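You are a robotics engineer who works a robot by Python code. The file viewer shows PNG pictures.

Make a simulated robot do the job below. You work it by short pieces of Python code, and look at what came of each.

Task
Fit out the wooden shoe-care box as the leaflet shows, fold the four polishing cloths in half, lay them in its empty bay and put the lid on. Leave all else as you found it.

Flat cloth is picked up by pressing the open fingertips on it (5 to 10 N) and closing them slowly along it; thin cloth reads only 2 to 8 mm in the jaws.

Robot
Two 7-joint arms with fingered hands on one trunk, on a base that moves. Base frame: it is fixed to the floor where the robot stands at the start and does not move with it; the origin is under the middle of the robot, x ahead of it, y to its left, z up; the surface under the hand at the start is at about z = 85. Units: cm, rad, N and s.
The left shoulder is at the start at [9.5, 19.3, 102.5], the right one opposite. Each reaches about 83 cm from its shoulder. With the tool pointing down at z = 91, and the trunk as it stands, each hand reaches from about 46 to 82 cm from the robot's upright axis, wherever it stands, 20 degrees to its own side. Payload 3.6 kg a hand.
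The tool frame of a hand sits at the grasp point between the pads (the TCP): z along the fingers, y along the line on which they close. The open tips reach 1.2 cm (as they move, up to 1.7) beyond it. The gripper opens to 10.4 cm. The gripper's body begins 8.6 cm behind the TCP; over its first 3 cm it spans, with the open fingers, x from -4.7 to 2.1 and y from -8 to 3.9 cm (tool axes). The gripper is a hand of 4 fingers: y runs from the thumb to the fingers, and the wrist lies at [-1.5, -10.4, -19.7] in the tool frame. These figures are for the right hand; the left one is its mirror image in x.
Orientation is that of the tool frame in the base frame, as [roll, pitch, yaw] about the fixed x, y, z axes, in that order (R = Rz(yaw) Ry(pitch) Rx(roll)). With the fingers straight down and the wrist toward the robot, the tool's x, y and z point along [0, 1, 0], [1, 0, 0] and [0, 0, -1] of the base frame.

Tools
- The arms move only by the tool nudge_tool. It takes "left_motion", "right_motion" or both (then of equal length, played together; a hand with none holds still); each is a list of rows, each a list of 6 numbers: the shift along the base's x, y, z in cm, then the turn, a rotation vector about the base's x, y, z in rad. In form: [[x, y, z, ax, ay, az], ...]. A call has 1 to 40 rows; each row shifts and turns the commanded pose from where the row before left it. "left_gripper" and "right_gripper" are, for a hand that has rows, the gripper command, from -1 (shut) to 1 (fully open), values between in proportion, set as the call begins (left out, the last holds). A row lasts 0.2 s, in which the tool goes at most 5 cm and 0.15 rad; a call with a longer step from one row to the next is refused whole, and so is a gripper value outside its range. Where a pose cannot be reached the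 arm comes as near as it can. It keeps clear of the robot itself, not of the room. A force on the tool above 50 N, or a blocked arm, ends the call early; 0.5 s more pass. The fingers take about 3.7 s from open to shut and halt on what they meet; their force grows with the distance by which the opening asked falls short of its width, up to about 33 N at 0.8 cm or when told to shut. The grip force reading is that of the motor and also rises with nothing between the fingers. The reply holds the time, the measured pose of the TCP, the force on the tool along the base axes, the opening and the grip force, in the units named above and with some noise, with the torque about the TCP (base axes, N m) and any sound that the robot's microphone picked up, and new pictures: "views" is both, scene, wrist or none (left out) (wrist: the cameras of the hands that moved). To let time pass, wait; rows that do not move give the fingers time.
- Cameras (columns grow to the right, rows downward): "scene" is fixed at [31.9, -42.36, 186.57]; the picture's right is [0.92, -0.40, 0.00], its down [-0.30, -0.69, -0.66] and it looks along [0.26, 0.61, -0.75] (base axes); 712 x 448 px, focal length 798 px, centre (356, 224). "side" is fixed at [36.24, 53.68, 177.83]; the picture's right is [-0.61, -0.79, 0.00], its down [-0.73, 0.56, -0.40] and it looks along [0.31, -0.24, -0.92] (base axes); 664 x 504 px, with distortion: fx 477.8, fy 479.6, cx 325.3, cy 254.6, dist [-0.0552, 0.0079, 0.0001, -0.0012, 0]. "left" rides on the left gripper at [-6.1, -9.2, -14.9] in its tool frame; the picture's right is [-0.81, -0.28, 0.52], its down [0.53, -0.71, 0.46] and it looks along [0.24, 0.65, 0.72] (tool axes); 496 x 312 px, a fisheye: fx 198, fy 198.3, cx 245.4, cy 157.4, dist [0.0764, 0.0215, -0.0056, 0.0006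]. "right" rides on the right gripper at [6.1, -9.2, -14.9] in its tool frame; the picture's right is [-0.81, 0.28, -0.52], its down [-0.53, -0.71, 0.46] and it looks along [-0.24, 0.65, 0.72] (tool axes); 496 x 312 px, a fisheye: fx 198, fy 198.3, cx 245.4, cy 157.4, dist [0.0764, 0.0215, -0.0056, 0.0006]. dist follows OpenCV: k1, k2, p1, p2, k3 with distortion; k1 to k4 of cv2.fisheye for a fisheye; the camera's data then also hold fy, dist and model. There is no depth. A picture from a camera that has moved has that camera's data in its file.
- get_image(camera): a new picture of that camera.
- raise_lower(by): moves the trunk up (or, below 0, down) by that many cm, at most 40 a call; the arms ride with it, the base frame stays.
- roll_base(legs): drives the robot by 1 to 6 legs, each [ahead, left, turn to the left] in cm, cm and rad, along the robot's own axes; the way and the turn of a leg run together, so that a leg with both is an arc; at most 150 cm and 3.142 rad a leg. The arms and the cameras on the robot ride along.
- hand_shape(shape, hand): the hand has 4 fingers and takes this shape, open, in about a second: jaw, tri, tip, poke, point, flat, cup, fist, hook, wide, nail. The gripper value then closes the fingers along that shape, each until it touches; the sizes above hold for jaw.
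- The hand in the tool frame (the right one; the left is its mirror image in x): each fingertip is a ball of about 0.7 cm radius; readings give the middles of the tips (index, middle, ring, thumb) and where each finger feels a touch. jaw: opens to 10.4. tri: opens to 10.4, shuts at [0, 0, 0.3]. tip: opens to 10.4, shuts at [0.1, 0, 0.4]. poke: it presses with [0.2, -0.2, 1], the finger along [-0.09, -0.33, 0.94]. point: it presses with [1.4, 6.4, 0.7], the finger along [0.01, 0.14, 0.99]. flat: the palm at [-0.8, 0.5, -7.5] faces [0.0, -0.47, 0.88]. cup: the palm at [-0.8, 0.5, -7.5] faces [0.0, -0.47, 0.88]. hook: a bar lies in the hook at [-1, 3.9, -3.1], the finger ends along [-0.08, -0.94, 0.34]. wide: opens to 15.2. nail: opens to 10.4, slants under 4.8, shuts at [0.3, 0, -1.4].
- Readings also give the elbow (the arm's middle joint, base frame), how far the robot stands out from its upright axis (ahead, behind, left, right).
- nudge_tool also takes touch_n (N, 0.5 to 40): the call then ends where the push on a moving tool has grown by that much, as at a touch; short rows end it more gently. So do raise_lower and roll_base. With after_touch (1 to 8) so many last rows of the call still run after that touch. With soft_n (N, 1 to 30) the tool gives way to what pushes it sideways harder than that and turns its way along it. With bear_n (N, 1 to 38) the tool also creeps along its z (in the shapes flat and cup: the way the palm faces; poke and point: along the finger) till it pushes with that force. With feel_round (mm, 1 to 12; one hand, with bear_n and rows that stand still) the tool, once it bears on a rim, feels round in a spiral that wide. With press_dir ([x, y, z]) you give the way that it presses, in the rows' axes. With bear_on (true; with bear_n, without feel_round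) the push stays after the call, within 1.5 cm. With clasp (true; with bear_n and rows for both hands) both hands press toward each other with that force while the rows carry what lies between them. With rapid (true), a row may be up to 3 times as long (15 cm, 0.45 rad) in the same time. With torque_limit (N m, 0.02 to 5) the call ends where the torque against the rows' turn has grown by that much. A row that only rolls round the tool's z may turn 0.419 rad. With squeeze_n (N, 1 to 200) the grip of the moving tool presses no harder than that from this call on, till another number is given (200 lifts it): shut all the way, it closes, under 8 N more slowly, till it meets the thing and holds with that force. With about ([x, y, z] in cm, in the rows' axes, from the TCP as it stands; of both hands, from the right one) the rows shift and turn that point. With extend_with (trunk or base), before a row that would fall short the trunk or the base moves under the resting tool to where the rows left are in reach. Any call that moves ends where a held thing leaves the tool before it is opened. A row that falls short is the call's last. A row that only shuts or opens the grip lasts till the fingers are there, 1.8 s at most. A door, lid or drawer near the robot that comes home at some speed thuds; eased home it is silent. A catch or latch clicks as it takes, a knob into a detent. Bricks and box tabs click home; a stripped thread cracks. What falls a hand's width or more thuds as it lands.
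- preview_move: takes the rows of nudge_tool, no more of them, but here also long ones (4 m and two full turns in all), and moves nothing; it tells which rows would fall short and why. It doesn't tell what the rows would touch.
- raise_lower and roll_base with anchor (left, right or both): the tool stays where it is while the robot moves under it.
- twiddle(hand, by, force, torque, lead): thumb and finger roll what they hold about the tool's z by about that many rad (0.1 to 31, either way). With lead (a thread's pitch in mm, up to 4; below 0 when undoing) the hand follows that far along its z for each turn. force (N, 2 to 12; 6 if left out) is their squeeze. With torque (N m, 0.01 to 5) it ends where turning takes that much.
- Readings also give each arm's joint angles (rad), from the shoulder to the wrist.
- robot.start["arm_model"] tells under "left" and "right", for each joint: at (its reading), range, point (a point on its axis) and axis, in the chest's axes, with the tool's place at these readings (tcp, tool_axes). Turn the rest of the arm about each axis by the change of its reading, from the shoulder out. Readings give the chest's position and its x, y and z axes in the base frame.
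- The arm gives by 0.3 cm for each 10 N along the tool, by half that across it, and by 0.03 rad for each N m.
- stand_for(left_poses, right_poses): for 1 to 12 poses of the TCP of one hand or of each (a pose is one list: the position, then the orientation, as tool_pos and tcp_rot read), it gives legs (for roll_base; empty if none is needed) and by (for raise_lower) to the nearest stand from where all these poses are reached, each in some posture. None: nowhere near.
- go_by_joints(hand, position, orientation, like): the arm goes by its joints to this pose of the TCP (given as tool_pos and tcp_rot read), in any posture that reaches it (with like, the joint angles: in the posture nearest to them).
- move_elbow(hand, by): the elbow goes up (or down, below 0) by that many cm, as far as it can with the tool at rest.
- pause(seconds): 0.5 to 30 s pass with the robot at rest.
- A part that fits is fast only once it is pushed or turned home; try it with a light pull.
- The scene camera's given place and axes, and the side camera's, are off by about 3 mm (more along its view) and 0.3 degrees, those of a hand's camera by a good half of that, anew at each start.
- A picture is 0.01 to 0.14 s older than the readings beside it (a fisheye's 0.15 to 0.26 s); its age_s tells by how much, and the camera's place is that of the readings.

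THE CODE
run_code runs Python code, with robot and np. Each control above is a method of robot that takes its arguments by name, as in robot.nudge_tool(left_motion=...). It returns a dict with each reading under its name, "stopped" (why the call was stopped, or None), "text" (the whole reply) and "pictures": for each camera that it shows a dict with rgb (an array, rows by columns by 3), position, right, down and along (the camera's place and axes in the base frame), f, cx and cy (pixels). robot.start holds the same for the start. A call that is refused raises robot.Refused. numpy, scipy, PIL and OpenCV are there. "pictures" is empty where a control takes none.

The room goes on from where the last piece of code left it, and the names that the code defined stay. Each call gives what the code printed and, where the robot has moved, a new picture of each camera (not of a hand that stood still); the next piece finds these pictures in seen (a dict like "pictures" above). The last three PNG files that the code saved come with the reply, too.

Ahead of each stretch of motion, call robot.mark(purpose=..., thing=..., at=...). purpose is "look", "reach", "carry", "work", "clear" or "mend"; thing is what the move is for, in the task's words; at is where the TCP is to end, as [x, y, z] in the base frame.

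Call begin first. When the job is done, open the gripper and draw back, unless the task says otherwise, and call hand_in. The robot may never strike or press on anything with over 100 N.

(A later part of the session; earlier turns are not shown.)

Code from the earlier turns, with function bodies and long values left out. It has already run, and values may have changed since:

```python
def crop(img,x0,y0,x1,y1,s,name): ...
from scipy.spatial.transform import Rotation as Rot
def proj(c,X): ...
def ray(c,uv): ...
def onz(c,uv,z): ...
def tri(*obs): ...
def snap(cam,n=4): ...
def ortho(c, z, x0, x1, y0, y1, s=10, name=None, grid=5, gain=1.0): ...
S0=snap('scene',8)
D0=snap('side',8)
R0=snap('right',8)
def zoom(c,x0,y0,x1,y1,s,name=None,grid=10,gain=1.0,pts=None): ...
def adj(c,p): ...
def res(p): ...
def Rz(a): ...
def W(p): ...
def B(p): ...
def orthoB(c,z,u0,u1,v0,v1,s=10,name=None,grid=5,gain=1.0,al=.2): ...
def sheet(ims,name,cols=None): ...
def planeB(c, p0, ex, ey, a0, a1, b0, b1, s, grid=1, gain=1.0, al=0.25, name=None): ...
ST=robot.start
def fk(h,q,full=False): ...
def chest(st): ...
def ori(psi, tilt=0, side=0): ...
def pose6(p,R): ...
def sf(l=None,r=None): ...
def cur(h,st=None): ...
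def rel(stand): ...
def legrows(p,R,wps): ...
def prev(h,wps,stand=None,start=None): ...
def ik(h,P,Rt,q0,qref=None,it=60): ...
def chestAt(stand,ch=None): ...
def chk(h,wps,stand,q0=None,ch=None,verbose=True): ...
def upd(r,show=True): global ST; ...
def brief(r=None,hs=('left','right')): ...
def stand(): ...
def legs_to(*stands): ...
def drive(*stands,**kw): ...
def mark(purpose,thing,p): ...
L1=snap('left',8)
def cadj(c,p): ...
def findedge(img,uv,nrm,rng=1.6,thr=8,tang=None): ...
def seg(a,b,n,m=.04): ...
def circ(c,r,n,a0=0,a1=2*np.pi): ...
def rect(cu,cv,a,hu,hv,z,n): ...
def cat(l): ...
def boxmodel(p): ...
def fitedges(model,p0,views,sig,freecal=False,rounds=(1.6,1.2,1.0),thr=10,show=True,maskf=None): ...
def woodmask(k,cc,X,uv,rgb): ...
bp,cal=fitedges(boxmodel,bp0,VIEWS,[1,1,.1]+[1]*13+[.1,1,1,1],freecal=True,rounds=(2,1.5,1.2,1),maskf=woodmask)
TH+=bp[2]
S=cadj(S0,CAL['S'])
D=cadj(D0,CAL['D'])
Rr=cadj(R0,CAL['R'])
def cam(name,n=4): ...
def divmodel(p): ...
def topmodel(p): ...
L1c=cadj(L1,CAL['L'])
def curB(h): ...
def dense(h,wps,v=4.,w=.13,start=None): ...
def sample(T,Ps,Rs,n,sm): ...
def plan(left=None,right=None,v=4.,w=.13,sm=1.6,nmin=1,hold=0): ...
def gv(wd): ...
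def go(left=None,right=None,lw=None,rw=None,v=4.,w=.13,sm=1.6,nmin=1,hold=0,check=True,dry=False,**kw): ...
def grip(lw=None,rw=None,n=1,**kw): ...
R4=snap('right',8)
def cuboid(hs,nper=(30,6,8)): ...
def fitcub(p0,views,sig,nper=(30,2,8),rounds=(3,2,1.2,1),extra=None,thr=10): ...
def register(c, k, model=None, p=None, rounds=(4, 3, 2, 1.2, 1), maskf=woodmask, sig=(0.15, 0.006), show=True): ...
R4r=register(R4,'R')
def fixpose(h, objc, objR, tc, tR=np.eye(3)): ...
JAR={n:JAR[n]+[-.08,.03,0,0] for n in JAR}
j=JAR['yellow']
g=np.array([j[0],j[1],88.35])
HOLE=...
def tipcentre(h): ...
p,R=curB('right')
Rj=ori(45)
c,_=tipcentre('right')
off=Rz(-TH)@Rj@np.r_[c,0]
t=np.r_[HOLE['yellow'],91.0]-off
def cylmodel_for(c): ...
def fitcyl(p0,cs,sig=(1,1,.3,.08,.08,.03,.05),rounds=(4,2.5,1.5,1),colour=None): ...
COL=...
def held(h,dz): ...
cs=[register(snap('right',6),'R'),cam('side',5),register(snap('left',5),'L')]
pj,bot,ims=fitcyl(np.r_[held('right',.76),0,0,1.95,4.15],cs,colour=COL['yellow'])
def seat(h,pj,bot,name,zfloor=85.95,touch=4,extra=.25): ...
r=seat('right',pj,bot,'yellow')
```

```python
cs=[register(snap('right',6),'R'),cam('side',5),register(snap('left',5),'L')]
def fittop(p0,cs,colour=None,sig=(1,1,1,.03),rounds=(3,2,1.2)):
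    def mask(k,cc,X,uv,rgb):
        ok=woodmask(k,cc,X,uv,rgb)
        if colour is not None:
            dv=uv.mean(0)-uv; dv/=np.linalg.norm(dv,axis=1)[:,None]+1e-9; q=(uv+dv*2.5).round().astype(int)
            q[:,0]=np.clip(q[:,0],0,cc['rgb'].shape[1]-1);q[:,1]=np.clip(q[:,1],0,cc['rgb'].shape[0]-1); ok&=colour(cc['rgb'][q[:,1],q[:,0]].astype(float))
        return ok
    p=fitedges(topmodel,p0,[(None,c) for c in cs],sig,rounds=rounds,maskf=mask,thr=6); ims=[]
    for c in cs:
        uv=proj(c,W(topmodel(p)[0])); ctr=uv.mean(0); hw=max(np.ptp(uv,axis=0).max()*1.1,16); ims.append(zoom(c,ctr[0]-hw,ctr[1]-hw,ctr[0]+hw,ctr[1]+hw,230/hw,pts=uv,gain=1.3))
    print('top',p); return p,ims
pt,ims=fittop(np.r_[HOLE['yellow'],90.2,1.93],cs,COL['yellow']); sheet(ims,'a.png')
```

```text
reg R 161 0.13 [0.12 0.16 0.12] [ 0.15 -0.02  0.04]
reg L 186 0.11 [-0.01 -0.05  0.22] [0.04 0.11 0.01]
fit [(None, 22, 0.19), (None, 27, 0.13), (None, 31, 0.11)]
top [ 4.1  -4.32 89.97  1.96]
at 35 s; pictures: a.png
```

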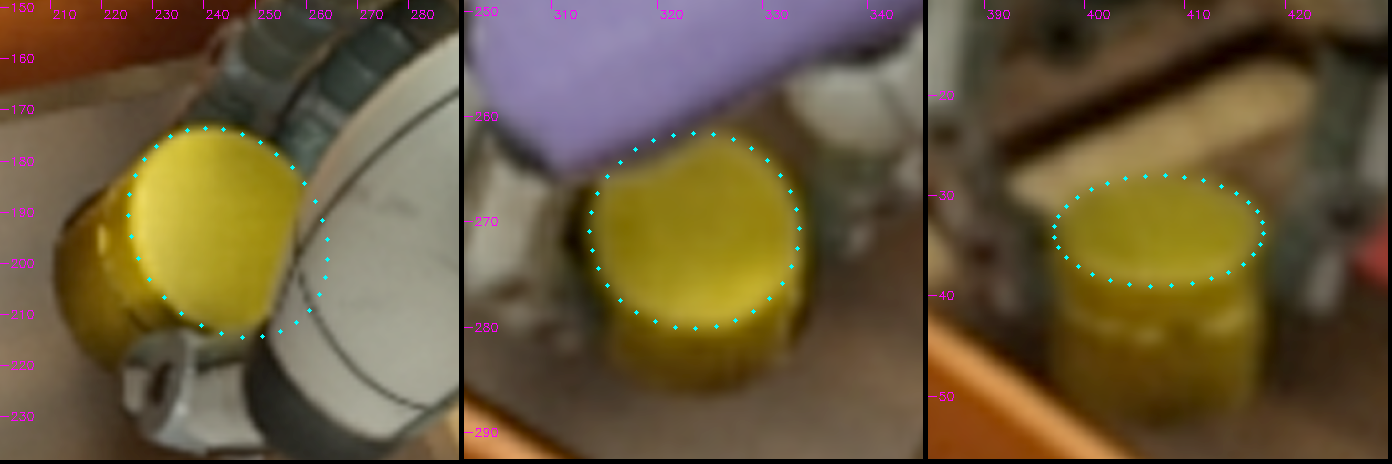

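```python
def leave_and_take(h,prev,name,g,psi,wopen,wrel,sq=10,zc=94.5):
    p,R=curB(h); k='rw' if h=='right' else 'lw'
    mark('clear',prev,p+[0,0,4]); grip(**{k:wrel})
    mark('reach',name,g); Rg=ori(psi); d=g-p; d[2]=0; d/=np.linalg.norm(d)
    a=p+2*d; a[2]=zc; b=g-2.5*d; b[2]=zc
    go(**{h:[(p+[0,0,3],R,2),(a,R,3),(b,Rg),(g+[0,0,3],Rg,3),(g,Rg,1.5)]})
    r=grip(**{k:0},squeeze_n=sq); print(r[h+'_fingertips'],tipcentre(h)); return r
def to_hole(h,thing,name,psi,hang,zc=91.03+1.4):
    p,R=curB(h); Rj=ori(psi); c,_=tipcentre(h); t=np.r_[HOLE[name],87.6+hang]-Rz(-TH)@Rj@np.r_[c,0]
    mark('carry',thing,t-[0,0,1.7]); d=t-p; d[2]=0; d/=np.linalg.norm(d)
    a=p+4*d; a[2]=zc+hang+.5; b=t-2.5*d; b[2]=zc+hang
    return go(**{h:[(p+[0,0,4],R,2.5),(a,R),(b,Rj),(t+[0,0,2.8],Rj,2.5),(t,Rj,1.5)]})
j=JAR['blue']
leave_and_take('right','yellow jar','blue jar',np.array([j[0],j[1],88.35]),40,5.4,5.4)
```

```text
t 36.4 stopped: None
  | left_mean force: [0.01, -0.09, -0.26] | right_mean force: [0.21, 0.05, 0.19] | right joints allow a turn about the tool's z of: [2.793, -3.665]
  r B[ 4.05 -4.27 89.21] psi 45.1 z[-0.032, 0.07, -0.997] F[ 0.44  0.05 -0.1 ] M[0.01 0.06 0.04] w 5.41 ff 0.0 q[ 2.3   0.47 -1.46  2.13  1.16 -1.27  1.13] elb[  3. -43. 106.]
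t 39.3 stopped: None
  | right joints allow a turn about the tool's z of: [1.92, -1.047]
  r B[ 27.62 -13.58  88.33] psi 40.0 z[-0.004, 0.003, -1.0] F[-0.07 -0.19  0.  ] M[ 0.03 -0.    0.  ] w 5.41 ff 0.1 q[ 2.22  0.5  -1.41  1.35  1.35 -1.12  0.33] elb[  3. -44. 104.]
t 41.0 stopped: None
  | left_mean force: [-0.11, -0.35, -0.25] | right_mean force: [-0.05, -0.18, 0.16] | right_touch: [[0.85, 1.61, 0.43], [-0.63, 1.48, 0.36], -, [0.15, -2.18, 0.32]] | right joints allow a turn about the tool's z of: [1.92, -1.047]
  r B[ 27.61 -13.57  88.36] psi 40.0 z[-0.004, 0.003, -1.0] F[ 0.12 -0.26  0.2 ] M[ 0.01 -0.01 -0.01] w 3.07 ff 7.8 q[ 2.22  0.5  -1.41  1.35  1.35 -1.12  0.33] elb[  3. -44. 104.]
[[0.91, 2.18, 0.43], [-0.88, 1.96, 0.41], [-2.46, -0.76, -6.04], [0.0, -2.64, 0.32]] (array([ 0.29, -0.2 ]), np.float64(2.4580456608039007))
at 41 s; pictures: scene, right, side
```

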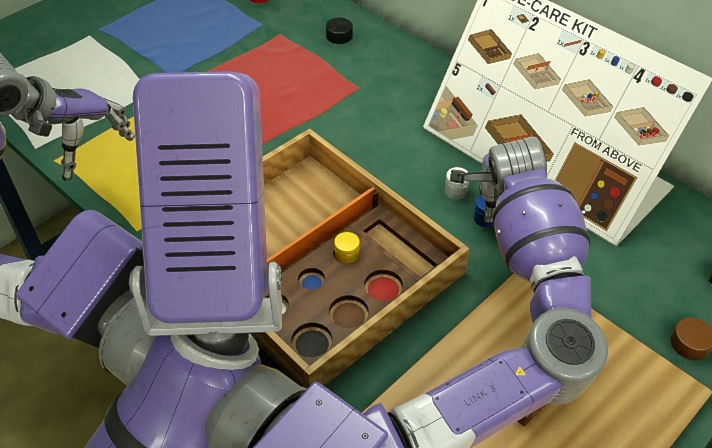

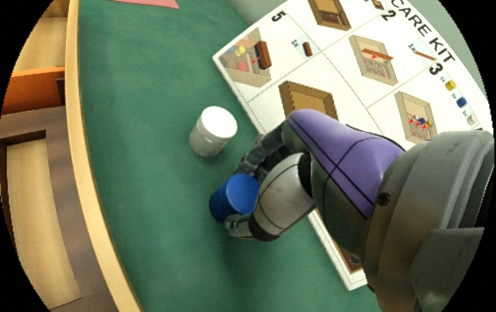

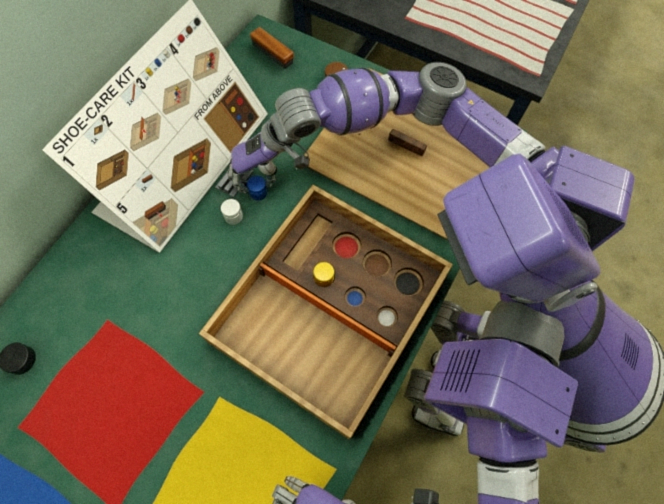

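```python
r=to_hole('right','blue jar','blue',47,3.4)
cs=[register(snap('right',6),'R'),cam('side',5),register(snap('left',5),'L')]
pj,bot,ims=fitcyl(np.r_[held('right',.76),0,0,1.94,4.16],cs,colour=COL['blue']); sheet(ims,'a.png'); print(held('right',.76),HOLE['blue'],r['right_fingertips'])
```

```text
t 44.4 stopped: None
  | right_touch: [[0.73, 1.71, 0.38], [-0.61, 1.43, 0.39], -, [0.31, -2.19, 0.3]] | right joints allow a turn about the tool's z of: [2.094, -3.84]
  r B[-3.1  -4.29 90.97] psi 46.9 z[0.003, -0.005, -1.0] F[-0.13 -0.06 -0.1 ] M[-0.01  0.01  0.  ] w 2.99 ff 9.6 q[ 2.42  0.35 -1.44  2.28  1.23 -1.42  1.32] elb[  3. -39. 109.]
reg R 205 0.17 [ 0.21  0.06 -0.05] [ 0.16 -0.1  -0.04]
reg L 166 0.19 [ 0.   -0.06  0.2 ] [0.   0.08 0.01]
fit [(None, 32, 0.14), (None, 36, 0.41), (None, 34, 0.13)]
top [-3.21 -4.24 91.89] bottom [-3.09 -4.37 87.75] tilt [-1.88 -1.6 ] r,h [1.96 4.14]
[-3.42 -4.3  91.73] [-3.41 -4.24] [[0.87, 2.11, 0.34], [-0.79, 1.98, 0.41], [-2.54, -0.53, -6.57], [0.0, -2.64, 0.32]]
at 44 s; pictures: scene, right, side, a.png
```

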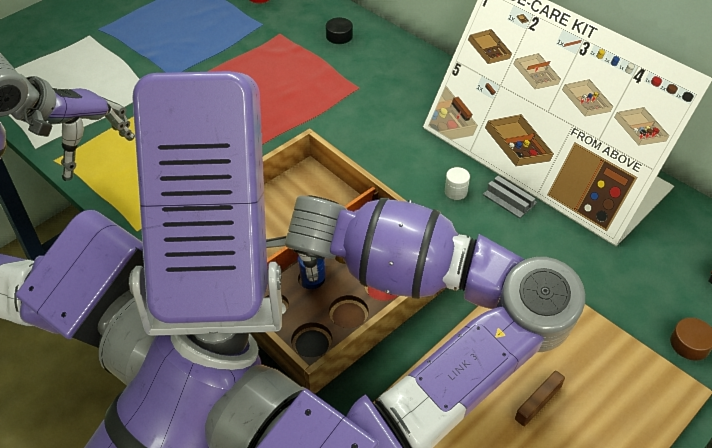

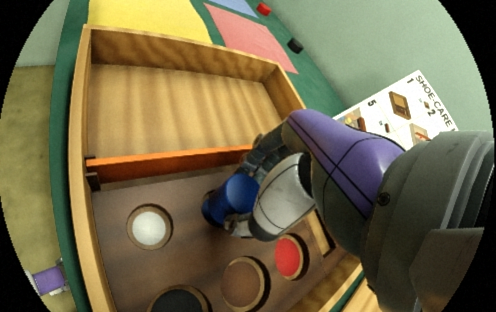

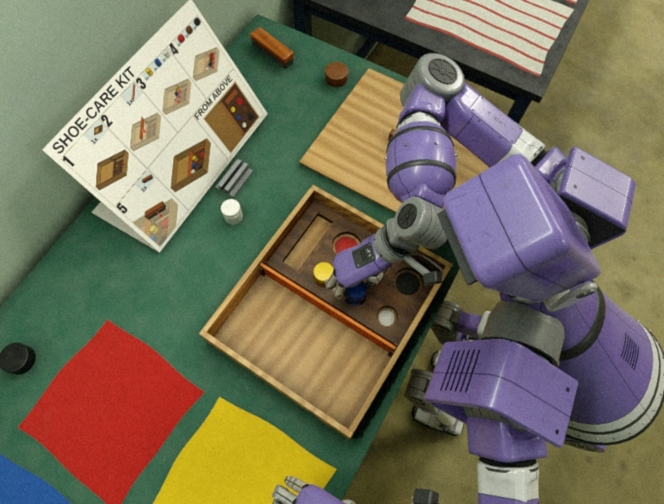

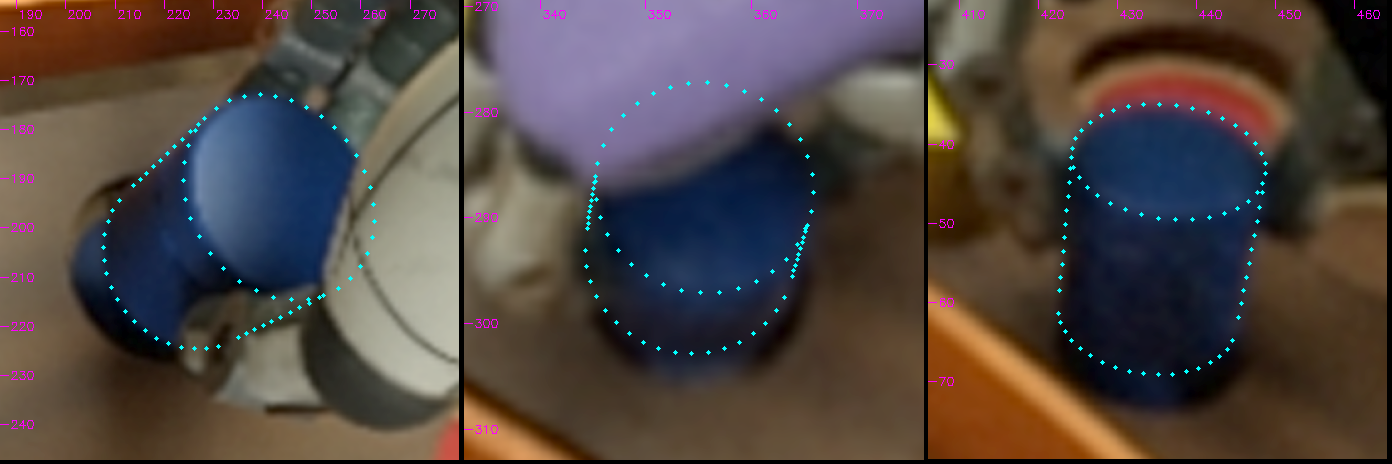

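```python
r=seat('right',pj,bot,'blue',zfloor=85.85,extra=.15)
cs=[register(snap('right',6),'R'),cam('side',5),register(snap('left',5),'L')]
pt,ims=fittop(np.r_[HOLE['blue'],90.1,1.94],cs,COL['blue']); sheet(ims,'a.png')
j=JAR['white']
chk('right',[([j[0],j[1],88.35],ori(35)),([-10.83,-4.24,96],ori(65)),([-10.83,-4.24,89.3],ori(65))],stand(),ST['right_joint angles']);
for psi in(50,60,70):
    go(right=[([-3,-4,96],ori(47)),([j[0],j[1],94],ori(35)),([-9,-4.24,96],ori(psi)),([-10.83,-4.24,93],ori(psi)),([-10.83,-4.24,89.2],ori(psi))],dry=True)
```

```text
t 45.8 stopped: None
  | right_touch: [[0.72, 1.69, 0.37], [-0.61, 1.41, 0.37], -, [0.17, -2.2, 0.3]] | right joints allow a turn about the tool's z of: [2.269, -4.014]
  r B[-3.29 -4.29 89.09] psi 47.0 z[-0.022, 0.032, -0.999] F[ 0.4  -0.67  3.2 ] M[0.02 0.08 0.04] w 3.02 ff 9.9 q[ 2.36  0.38 -1.47  2.31  1.16 -1.38  1.35] elb[  3. -40. 107.]
expected TCP z 89.06540142340947
reg R 193 0.18 [ 0.25 -0.01 -0.15] [ 0.11 -0.11 -0.08]
reg L 170 0.2 [-0.04 -0.07  0.2 ] [0.01 0.12 0.05]
fit [(None, 22, 0.32), (None, 19, 0.43), (None, 27, 0.11)]
top [-3.36 -4.25 90.12  1.93]
[28.65 -5.83 88.35] q [ 2.28  0.26 -1.51  1.13  1.33 -1.08  0.47] err 0.0 elbow [  4. -36. 105.]
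[-10.83  -4.24  96.  ] q [ 2.54  0.33 -1.29  2.35  1.48 -1.32  1.16] err 0.0 elbow [  2. -39. 113.]
[-10.83  -4.24  89.3 ] q [ 2.43  0.32 -1.46  2.44  1.24 -1.28  1.25] err 0.0 elbow [  3. -38. 110.]
PREVIEW 23 rows: right hand would fall short: row 21 (row 21: the arm would meet the robot's body; short by 1.6 cm and 0.0 rad; another posture of the arm reaches the last pose; with extend_with the robot looks for a place from which the rows are in reach)
right fingertips at the last pose, as now bent (base frame): [[49.3, 30.6, 88.6], [50.9, 29.9, 88.6], [51.6, 27.0, 95.6], [48.5, 25.8, 88.8]]
PREVIEW 23 rows: right hand would fall short: row 22 (row 22: the arm would meet the robot's body; short by 1.9 cm and 0.0 rad; another posture of the arm reaches the last pose; with extend_with the robot looks for a place from which the rows are in reach)
right fingertips at the last pose, as now bent (base frame): [[48.9, 30.6, 88.6], [50.6, 30.1, 88.6], [51.8, 27.4, 95.6], [48.9, 25.7, 88.8]]
PREVIEW 23 rows: right hand would fall short: row 22 (row 22: the arm would meet the robot's body; short by 3.3 cm and 0.0 rad; the last pose is in reach with the trunk moved by 5.0 cm; with extend_with the robot looks for a place from which the rows are in reach)
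right fingertips at the last pose, as now bent (base frame): [[48.5, 30.4, 88.6], [50.2, 30.3, 88.6], [51.9, 27.8, 95.6], [49.4, 25.6, 88.8]]
at 46 s; pictures: scene, right, side, a.png
```

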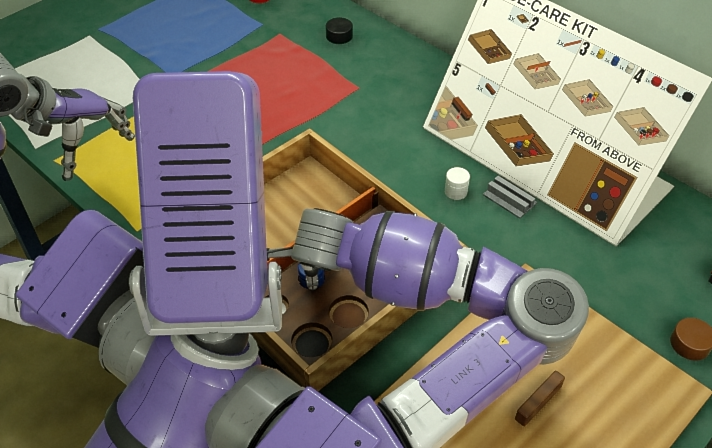

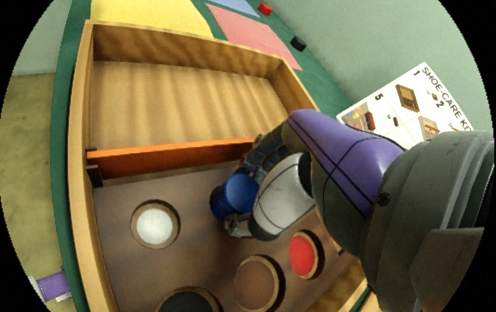

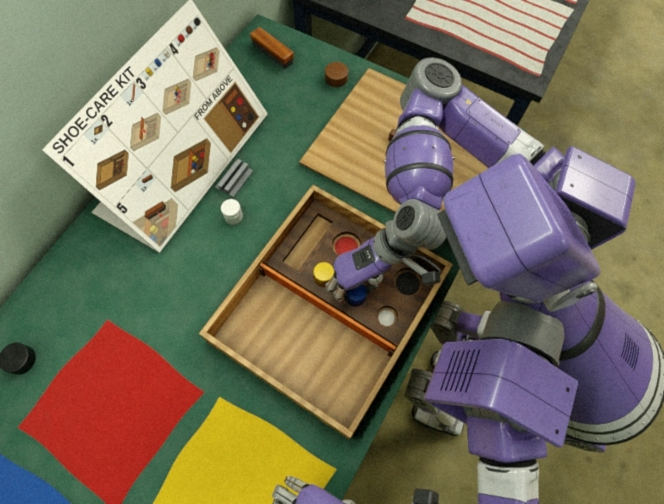

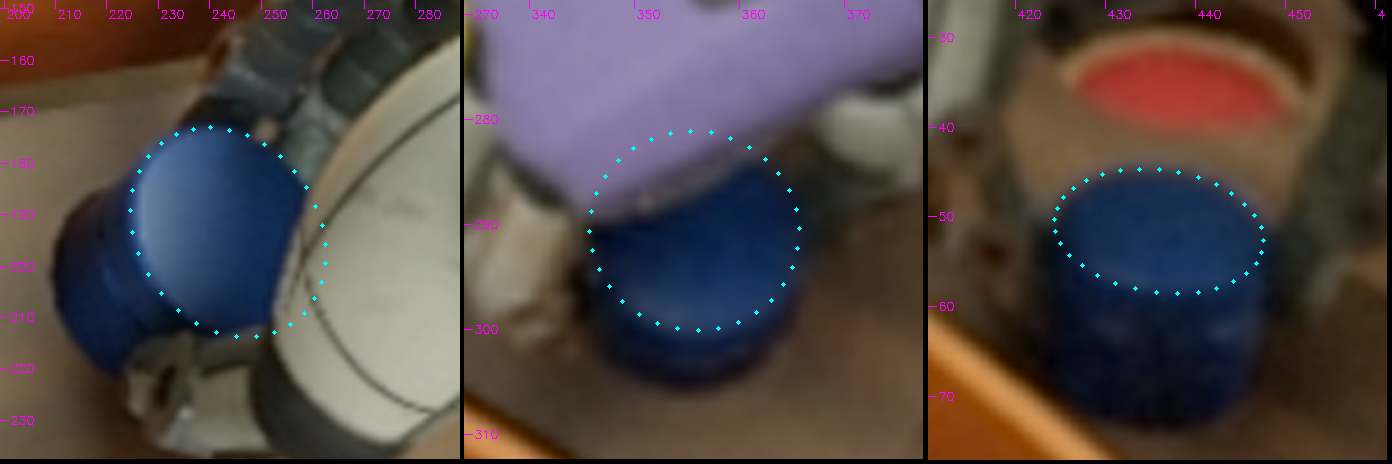

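```python
j=JAR['white']
leave_and_take('right','blue jar','white jar',np.array([j[0]+.05,j[1],88.35]),35,5.4,5.4)
def prevat(h,st,wps,pre=None):
    # preview: 'pre' waypoints at the present stand, then 'wps' as seen from stand st
    f=rel(st); p,R=cur(h); l=[(W(q),Q) for q,Q in (pre or [])]+[f(W(q),Q) for q,Q in wps]
    o=robot.preview_move(**{h+'_motion':legrows(p,R,l)}); print(st,o['text'].split('\n')[0][:260])
p,R=curB('right')
for st in[(-46,-17,8.6),(-48,-15,8.6),(-50,-13,6)]:
    prevat('right',st,[([-8,-4.24,96],ori(55)),([-10.83,-4.24,93],ori(55)),([-10.83,-4.24,88.8],ori(55)),([-11.5,-4.24,88.8],ori(55,-4,4))],pre=[(p+[0,0,8],R)])
```

```text
t 47.2 stopped: None
  | left_mean force: [0.13, -0.18, -0.17] | right_mean force: [0.41, -0.09, 1.49] | right joints allow a turn about the tool's z of: [2.269, -4.014]
  r B[-3.31 -4.29 88.88] psi 47.0 z[-0.023, 0.031, -0.999] F[ 0.31 -0.32  0.3 ] M[0.02 0.06 0.03] w 5.41 ff 0.0 q[ 2.35  0.38 -1.47  2.32  1.15 -1.38  1.35] elb[  3. -40. 107.]
t 50.5 stopped: None
  | right joints allow a turn about the tool's z of: [1.222, -0.698]
  r B[28.69 -5.79 88.38] psi 35.4 z[-0.003, 0.002, -1.0] F[ 0.09 -0.35  0.  ] M[0.06 0.02 0.04] w 5.41 ff 0.1 q[ 2.27  0.26 -1.48  1.12  1.31 -1.1   0.46] elb[  4. -36. 105.]
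t 52.2 stopped: None
  | left_mean force: [-0.04, -0.06, 0.04] | right_mean force: [0.13, -0.15, 0.22] | right_touch: [[0.84, 1.69, 0.44], [-0.69, 1.59, 0.37], -, [-0.14, -2.25, 0.29]] | right joints allow a turn about the tool's z of: [1.222, -0.698]
  r B[28.7  -5.79 88.39] psi 35.3 z[-0.004, 0.002, -1.0] F[ 0.12 -0.26  0.2 ] M[0.03 0.04 0.04] w 3.12 ff 10.3 q[ 2.27  0.26 -1.48  1.12  1.31 -1.1   0.46] elb[  4. -36. 105.]
[[0.88, 2.13, 0.43], [-0.87, 2.09, 0.44], [-2.5, -0.69, -6.1], [-0.04, -2.7, 0.26]] (array([ 0.06, -0.22]), np.float64(2.48585956280975))
(-46, -17, 8.6) every row is in reach
(-48, -15, 8.6) every row is in reach
(-50, -13, 6) every row is in reach
at 52 s; pictures: scene, right, side
```

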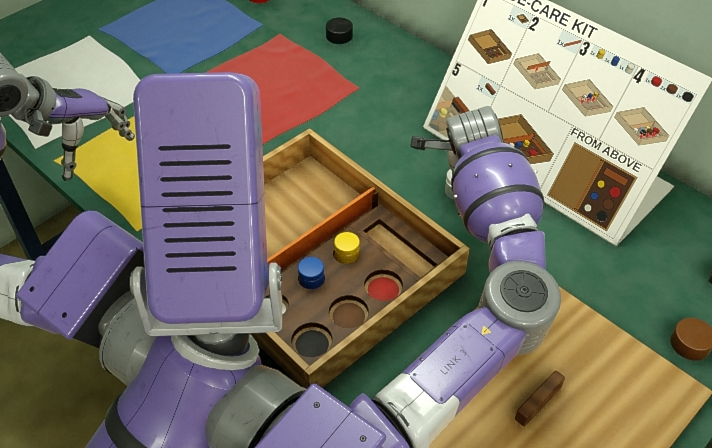

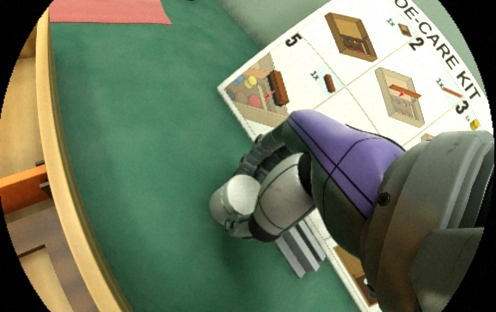

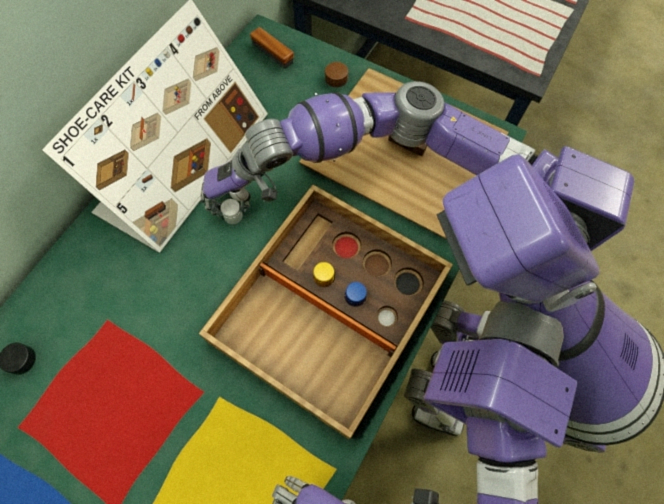

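```python
p,R=curB('right'); Rj=ori(49)
mark('carry','white jar',np.r_[HOLE['white'],89.2])
go(right=[(p+[0,0,4],R,2.5),(p+[-4,0,8],R),([-1.5,-5.5,96.0],Rj)])
drive((-48,-16.5,8.6))
c,_=tipcentre('right'); t=np.r_[HOLE['white'],91.0]-Rz(-TH)@Rj@np.r_[c,0]+[-.15,0,0]
go(right=[(t+[0,0,3.3],Rj,2),(t,Rj,1.5)])
cs=[register(snap('right',6),'R'),cam('side',5),register(snap('left',5),'L')]
COL['white']=lambda c:(c.min(1)>95)&(np.ptp(c,axis=1)<.3*c.max(1))
pj,bot,ims=fitcyl(np.r_[held('right',.85)+[.15,0,0],0,0,1.94,4.16],cs,colour=COL['white']); sheet(ims,'a.png'); print(held('right',.76),HOLE['white'],ST['right_fingertips'])
```

```text
t 55.0 stopped: None
  | right_touch: [[0.85, 1.72, 0.36], [-0.7, 1.6, 0.46], -, [0.01, -2.2, 0.28]] | right joints allow a turn about the tool's z of: [2.269, -3.665]
  r B[-1.5  -5.57 96.05] psi 48.8 z[0.006, -0.003, -1.0] F[ 0.22  0.03 -0.4 ] M[-0.    0.05  0.02] w 3.12 ff 9.4 q[ 2.48  0.42 -1.34  2.21  1.39 -1.42  1.16] elb[  2. -41. 111.]
t 56.4 stopped: None
  | right_touch: [[0.81, 1.75, 0.45], [-0.67, 1.62, 0.44], -, [-0.05, -2.24, 0.26]]
  l B[-26.17  30.69 100.05] psi 8.8 z[0.004, 0.001, -1.0] F[-0.32  0.01 -0.2 ] M[-0.01 -0.06  0.  ] w 10.37 ff 0.1 q[-0.5   1.1   2.01  2.21  1.8  -1.71  0.21] elb[-57.  31.  99.]
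  r B[-9.56 -4.25 96.03] psi 48.7 z[0.003, -0.004, -1.0] F[-0.19  0.07 -0.6 ] M[-0.01 -0.02  0.  ] w 3.12 ff 9.8 q[ 2.48  0.42 -1.34  2.21  1.39 -1.42  1.16] elb[ -6. -40. 111.]
  stand [-48.23 -16.77   8.83] chest [25.55, 7.84, 103.86] [46.0, 29.0, 55.0, 36.0]
t 57.7 stopped: None
  | right_touch: [[0.74, 1.69, 0.49], [-0.54, 1.58, 0.45], -, [0.02, -2.17, 0.36]] | right joints allow a turn about the tool's z of: [2.094, -3.84]
  r B[-10.76  -4.09  90.96] psi 48.9 z[-0.0, -0.0, -1.0] F[-0.17 -0.47  0.  ] M[ 0.03 -0.01  0.01] w 3.15 ff 10.0 q[ 2.39  0.41 -1.43  2.3   1.23 -1.4   1.25] elb[ -5. -40. 108.]
reg R 193 0.2 [ 0.13  0.09 -0.03] [ 0.14 -0.05 -0.07]
reg L 173 0.19 [-0.08 -0.06 -0.01] [-0.04  0.05  0.11]
fit [(None, 17, 0.11), (None, 3, 0.13), (None, 11, 0.11)]
top [-10.83  -4.21  92.  ] bottom [-10.7   -4.37  87.84] tilt [-2.21 -1.86] r,h [1.95 4.16]
[-10.87  -4.29  91.72] [-10.83  -4.24] [[0.77, 2.11, 0.41], [-0.79, 2.13, 0.41], [-2.46, -0.33, -6.58], [0.08, -2.69, 0.27]]
at 58 s; pictures: scene, right, left, side, a.png
```

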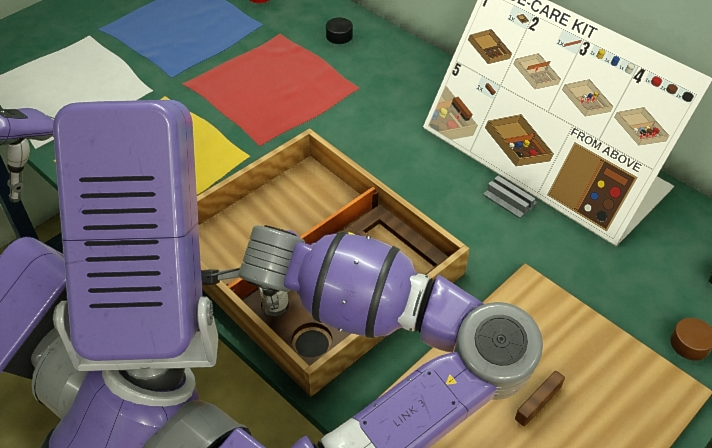

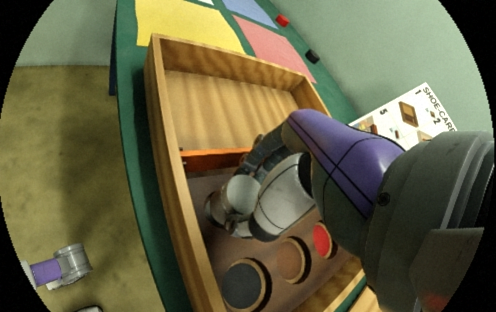

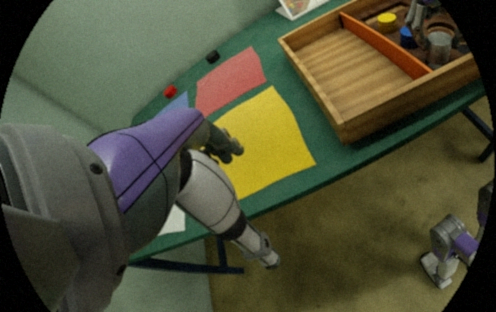

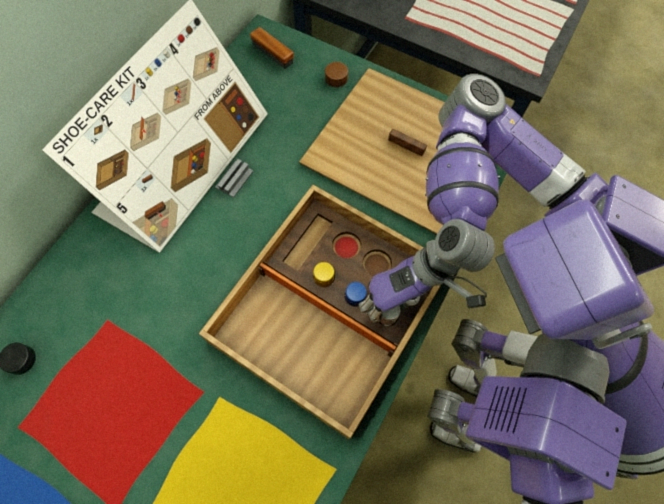

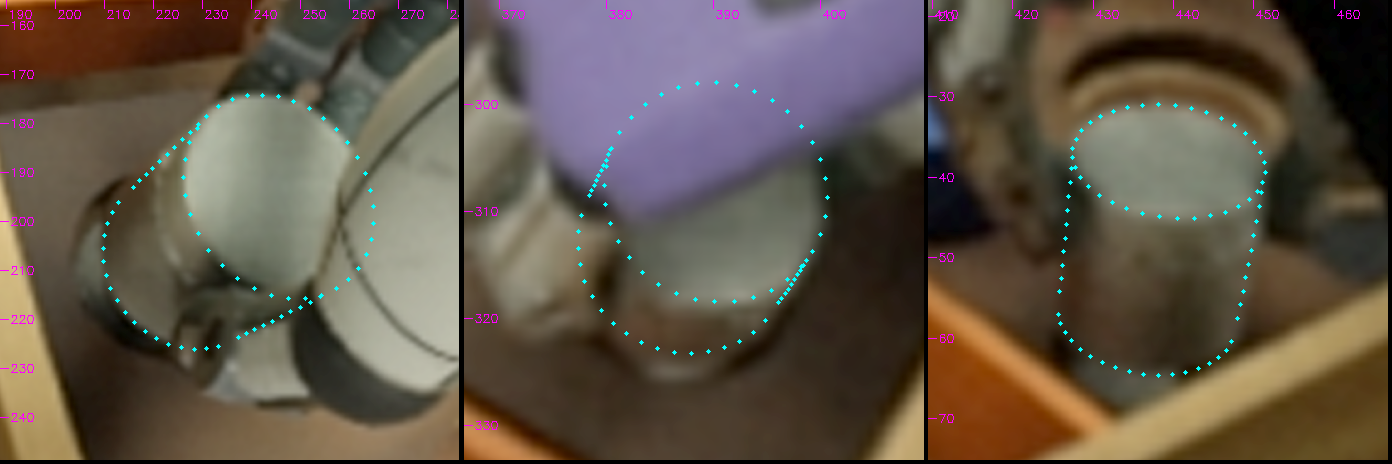

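```python
r=seat('right',pj,bot,'white',zfloor=85.85,extra=.1)
cs=[register(snap('right',6),'R'),cam('side',5),register(snap('left',5),'L')]
pt,ims=fittop(np.r_[HOLE['white'],90.1,1.94],cs,COL['white']); sheet(ims,'a.png')
L7=cs[2];R7=cs[0]
sheet([zoom(S0,315,5,365,55,8,gain=1.5),zoom(D0,0,335,50,385,8,gain=1.5),zoom(L1,195,50,225,80,13,gain=1.5),zoom(S0,240,0,280,20,10),zoom(L1,152,90,182,120,13),zoom(R4,340,100,370,130,13)],'b.png',3)
sheet([zoom(S0,662,305,712,365,7,gain=1.5),zoom(D0,315,50,360,95,9,gain=1.5),zoom(R0,268,55,300,87,13,gain=1.5),zoom(D0,240,20,300,75,7.5,gain=1.5),zoom(R0,258,25,290,57,13,gain=1.5),zoom(S0,690,250,712,300,9,gain=1.5)],'c.png',3)
```

```text
t 59.2 stopped: stopped in row 5 (right hand): the force on the tool changed by as much as was asked; the commanded pose now lies on the row's line, as far along as the tool got
  | right_touch: [[0.68, 1.62, 0.37], [-0.62, 1.61, 0.36], -, [0.05, -2.19, 0.39]] | right joints allow a turn about the tool's z of: [2.269, -3.84] | stopped in row 5 (right hand): the force on the tool changed by as much as was asked; the commanded pose now lies on the row's line, as far along as the tool got
  r B[-10.79  -4.13  90.05] psi 49.1 z[-0.03, 0.04, -0.999] F[-0.1  -0.28 -0.5 ] M[0.02 0.   0.  ] w 3.15 ff 10.1 q[ 2.35  0.44 -1.43  2.32  1.2  -1.35  1.25] elb[ -5. -41. 107.]
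expected TCP z 88.97888497004573
reg R 180 0.18 [0.05 0.15 0.1 ] [ 0.15 -0.05 -0.05]
reg L 174 0.2 [-0.03 -0.03  0.03] [-0.    0.04  0.03]
fit [(None, 15, 0.12), (None, 12, 0.08)]
top [-10.85  -4.27  90.87   1.96]
at 59 s; pictures: scene, right, side, a.png, b.png, c.png
```

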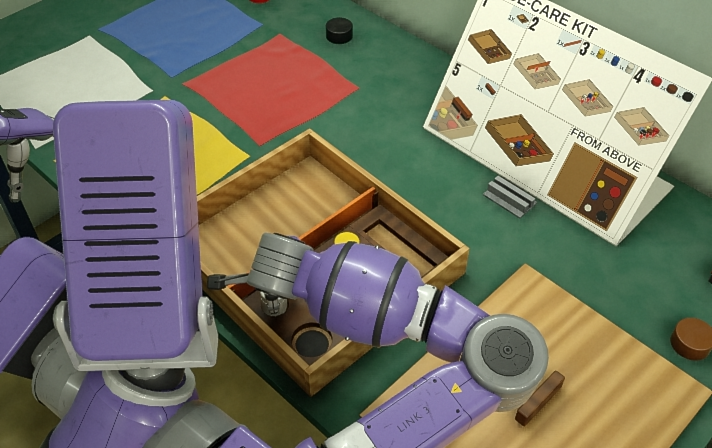

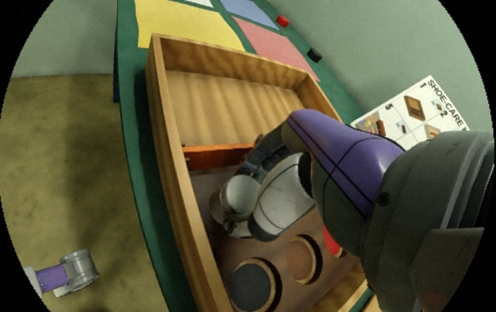

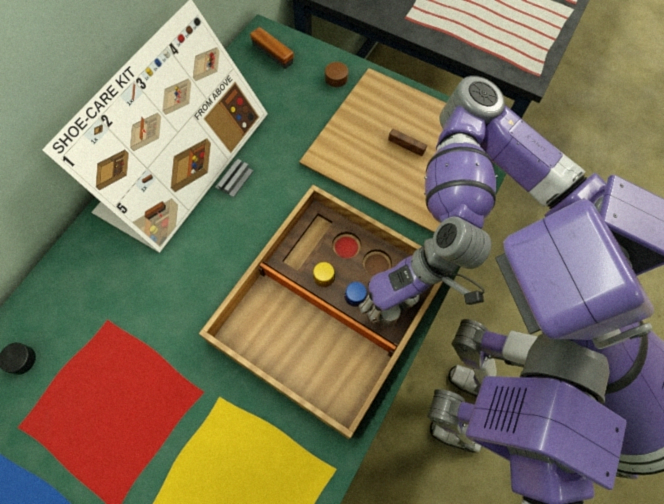

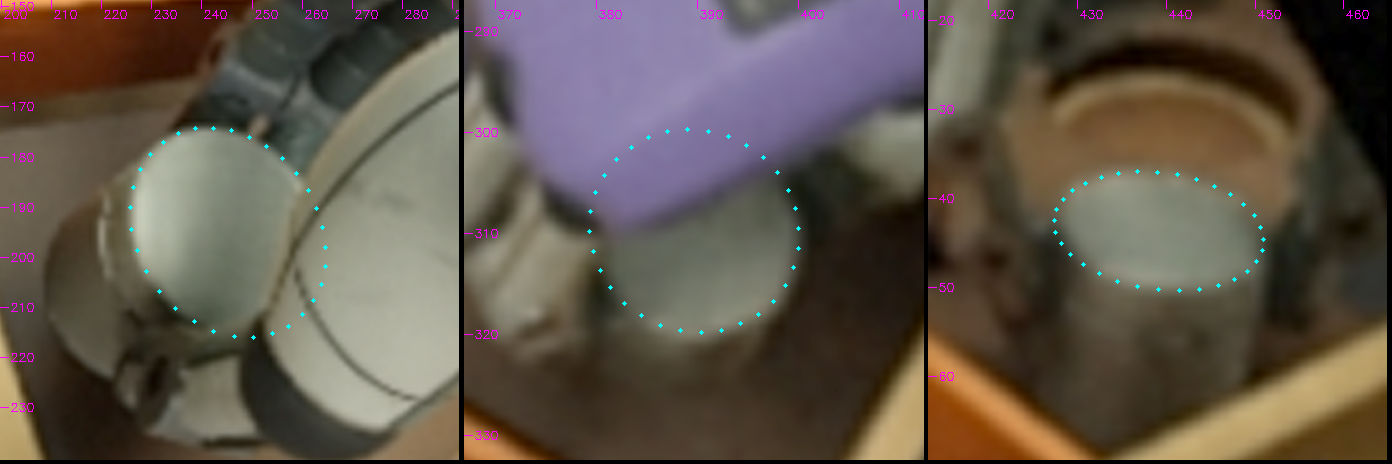

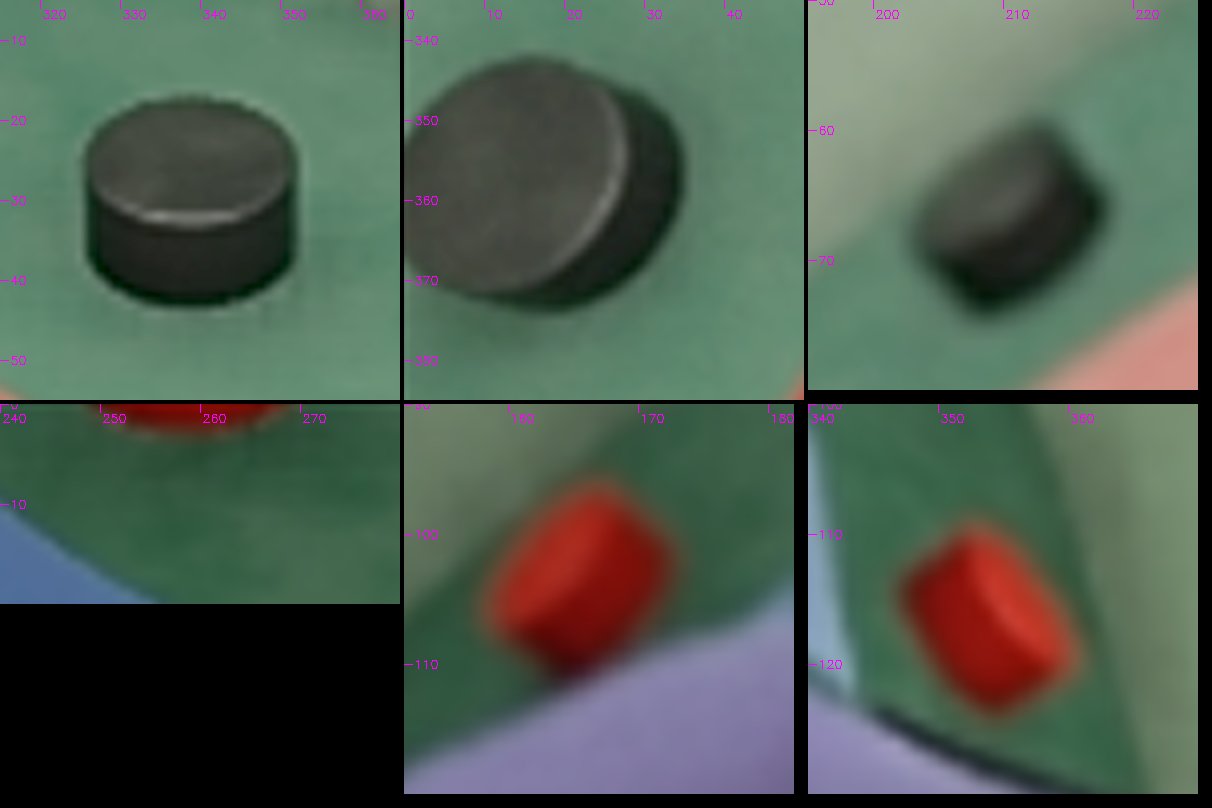

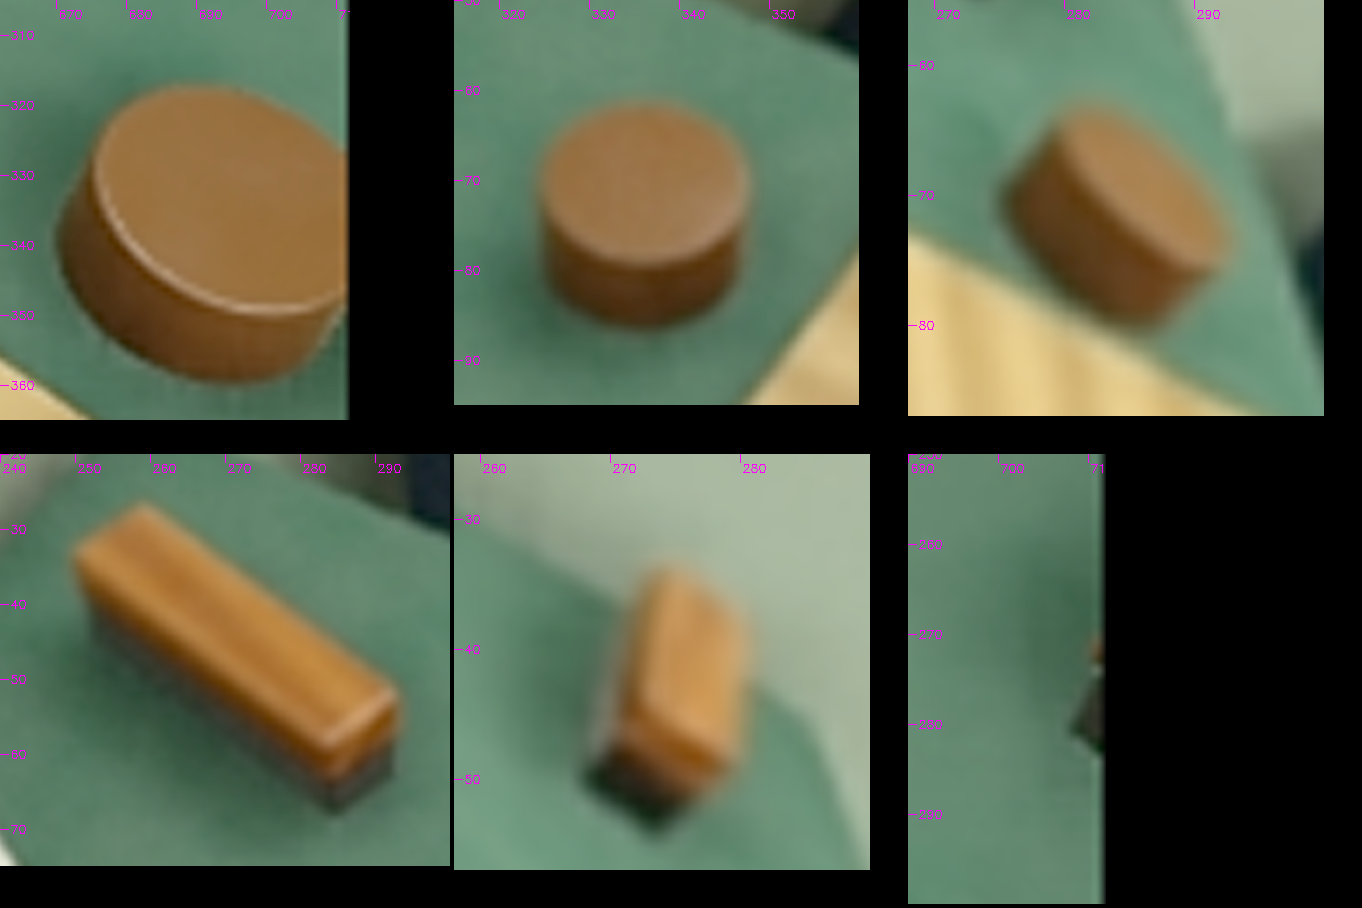

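```python
p,R=curB('right')
r=go(right=[(p+[0,0,-1.05],R,.3)],touch_n=4,sm=.6)
cs=[register(snap('right',6),'R'),cam('side',5),register(snap('left',5),'L')]
pt,ims=fittop(np.r_[HOLE['white'],90.1,1.94],cs,COL['white']); sheet(ims,'a.png')
TIN={}
X,_=tri((S,(339,24.8)),(D,(12.5,357))); TIN['black'],_,i1=fitcyl(np.r_[B(X),0,0,2.8,3.0],[S,D],sig=(1,1,.5,.001,.001,.2,.3),rounds=(3,2,1.2))
X,_=tri((S,(694,333.5)),(D,(336,70))); TIN['brown'],_,i2=fitcyl(np.r_[B(X),0,0,2.8,3.0],[S,D,Rr],sig=(1,1,.5,.001,.001,.2,.3),rounds=(3,2,1.2))
X,e=tri((L1c,(163,102)),(R4r,(356.5,114.7))); print(B(X),e,B(onz(L1c,(163,102),88)))
TIN['red'],_,i3=fitcyl(np.r_[B(onz(L1c,(163,102),88)),0,0,2.8,3.0],[S,L1c,R4r,cs[2]],sig=(3,3,.1,.001,.001,.02,.05),rounds=(4,3,2,1.2))
sheet(i1+i2+i3,'b.png',3)
```

```text
t 61.1 stopped: stopped in row 5 (right hand): the force on the tool changed by as much as was asked; the commanded pose now lies on the row's line, as far along as the tool got
  | right_touch: [[0.74, 1.59, 0.38], [-0.61, 1.56, 0.44], -, [0.01, -2.19, 0.24]] | right joints allow a turn about the tool's z of: [2.269, -3.84] | stopped in row 5 (right hand): the force on the tool changed by as much as was asked; the commanded pose now lies on the row's line, as far along as the tool got
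  r B[-10.79  -4.1   89.18] psi 49.1 z[-0.03, 0.04, -0.999] F[-0.22 -0.03  1.6 ] M[-0.04  0.06  0.01] w 3.12 ff 10.3 q[ 2.33  0.44 -1.44  2.33  1.17 -1.35  1.26] elb[ -5. -41. 106.]
reg R 169 0.19 [0.08 0.14 0.1 ] [ 0.12 -0.02 -0.05]
reg L 165 0.16 [ 0.01 -0.05  0.06] [ 0.04 -0.08  0.13]
fit [(None, 15, 0.17), (None, 1, 0.09)]
top [-10.8   -4.16  89.93   1.94]
fit [(None, 73, 0.1), (None, 64, 0.1)]
top [44.76 42.26 87.79] bottom [44.76 42.26 85.16] tilt [ 0.01 -0.01] r,h [2.87 2.63]
fit [(None, 54, 0.1), (None, 72, 0.11), (None, 69, 0.11)]
top [ 30.98 -51.17  87.74] bottom [ 30.98 -51.17  85.01] tilt [-0.   -0.02] r,h [2.86 2.72]
[41.64 66.11 87.81] [array([0., 0.]), array([ 0., -0.])] [41.21 65.82 88.  ]
fit [(None, 6, 0.53), (None, 66, 0.23), (None, 71, 0.2), (None, 74, 0.43)]
top [41.63 65.97 87.9 ] bottom [41.63 65.97 85.04] tilt [ 0.01 -0.01] r,h [2.77 2.86]
at 61 s; pictures: scene, right, side, a.png, b.png
```

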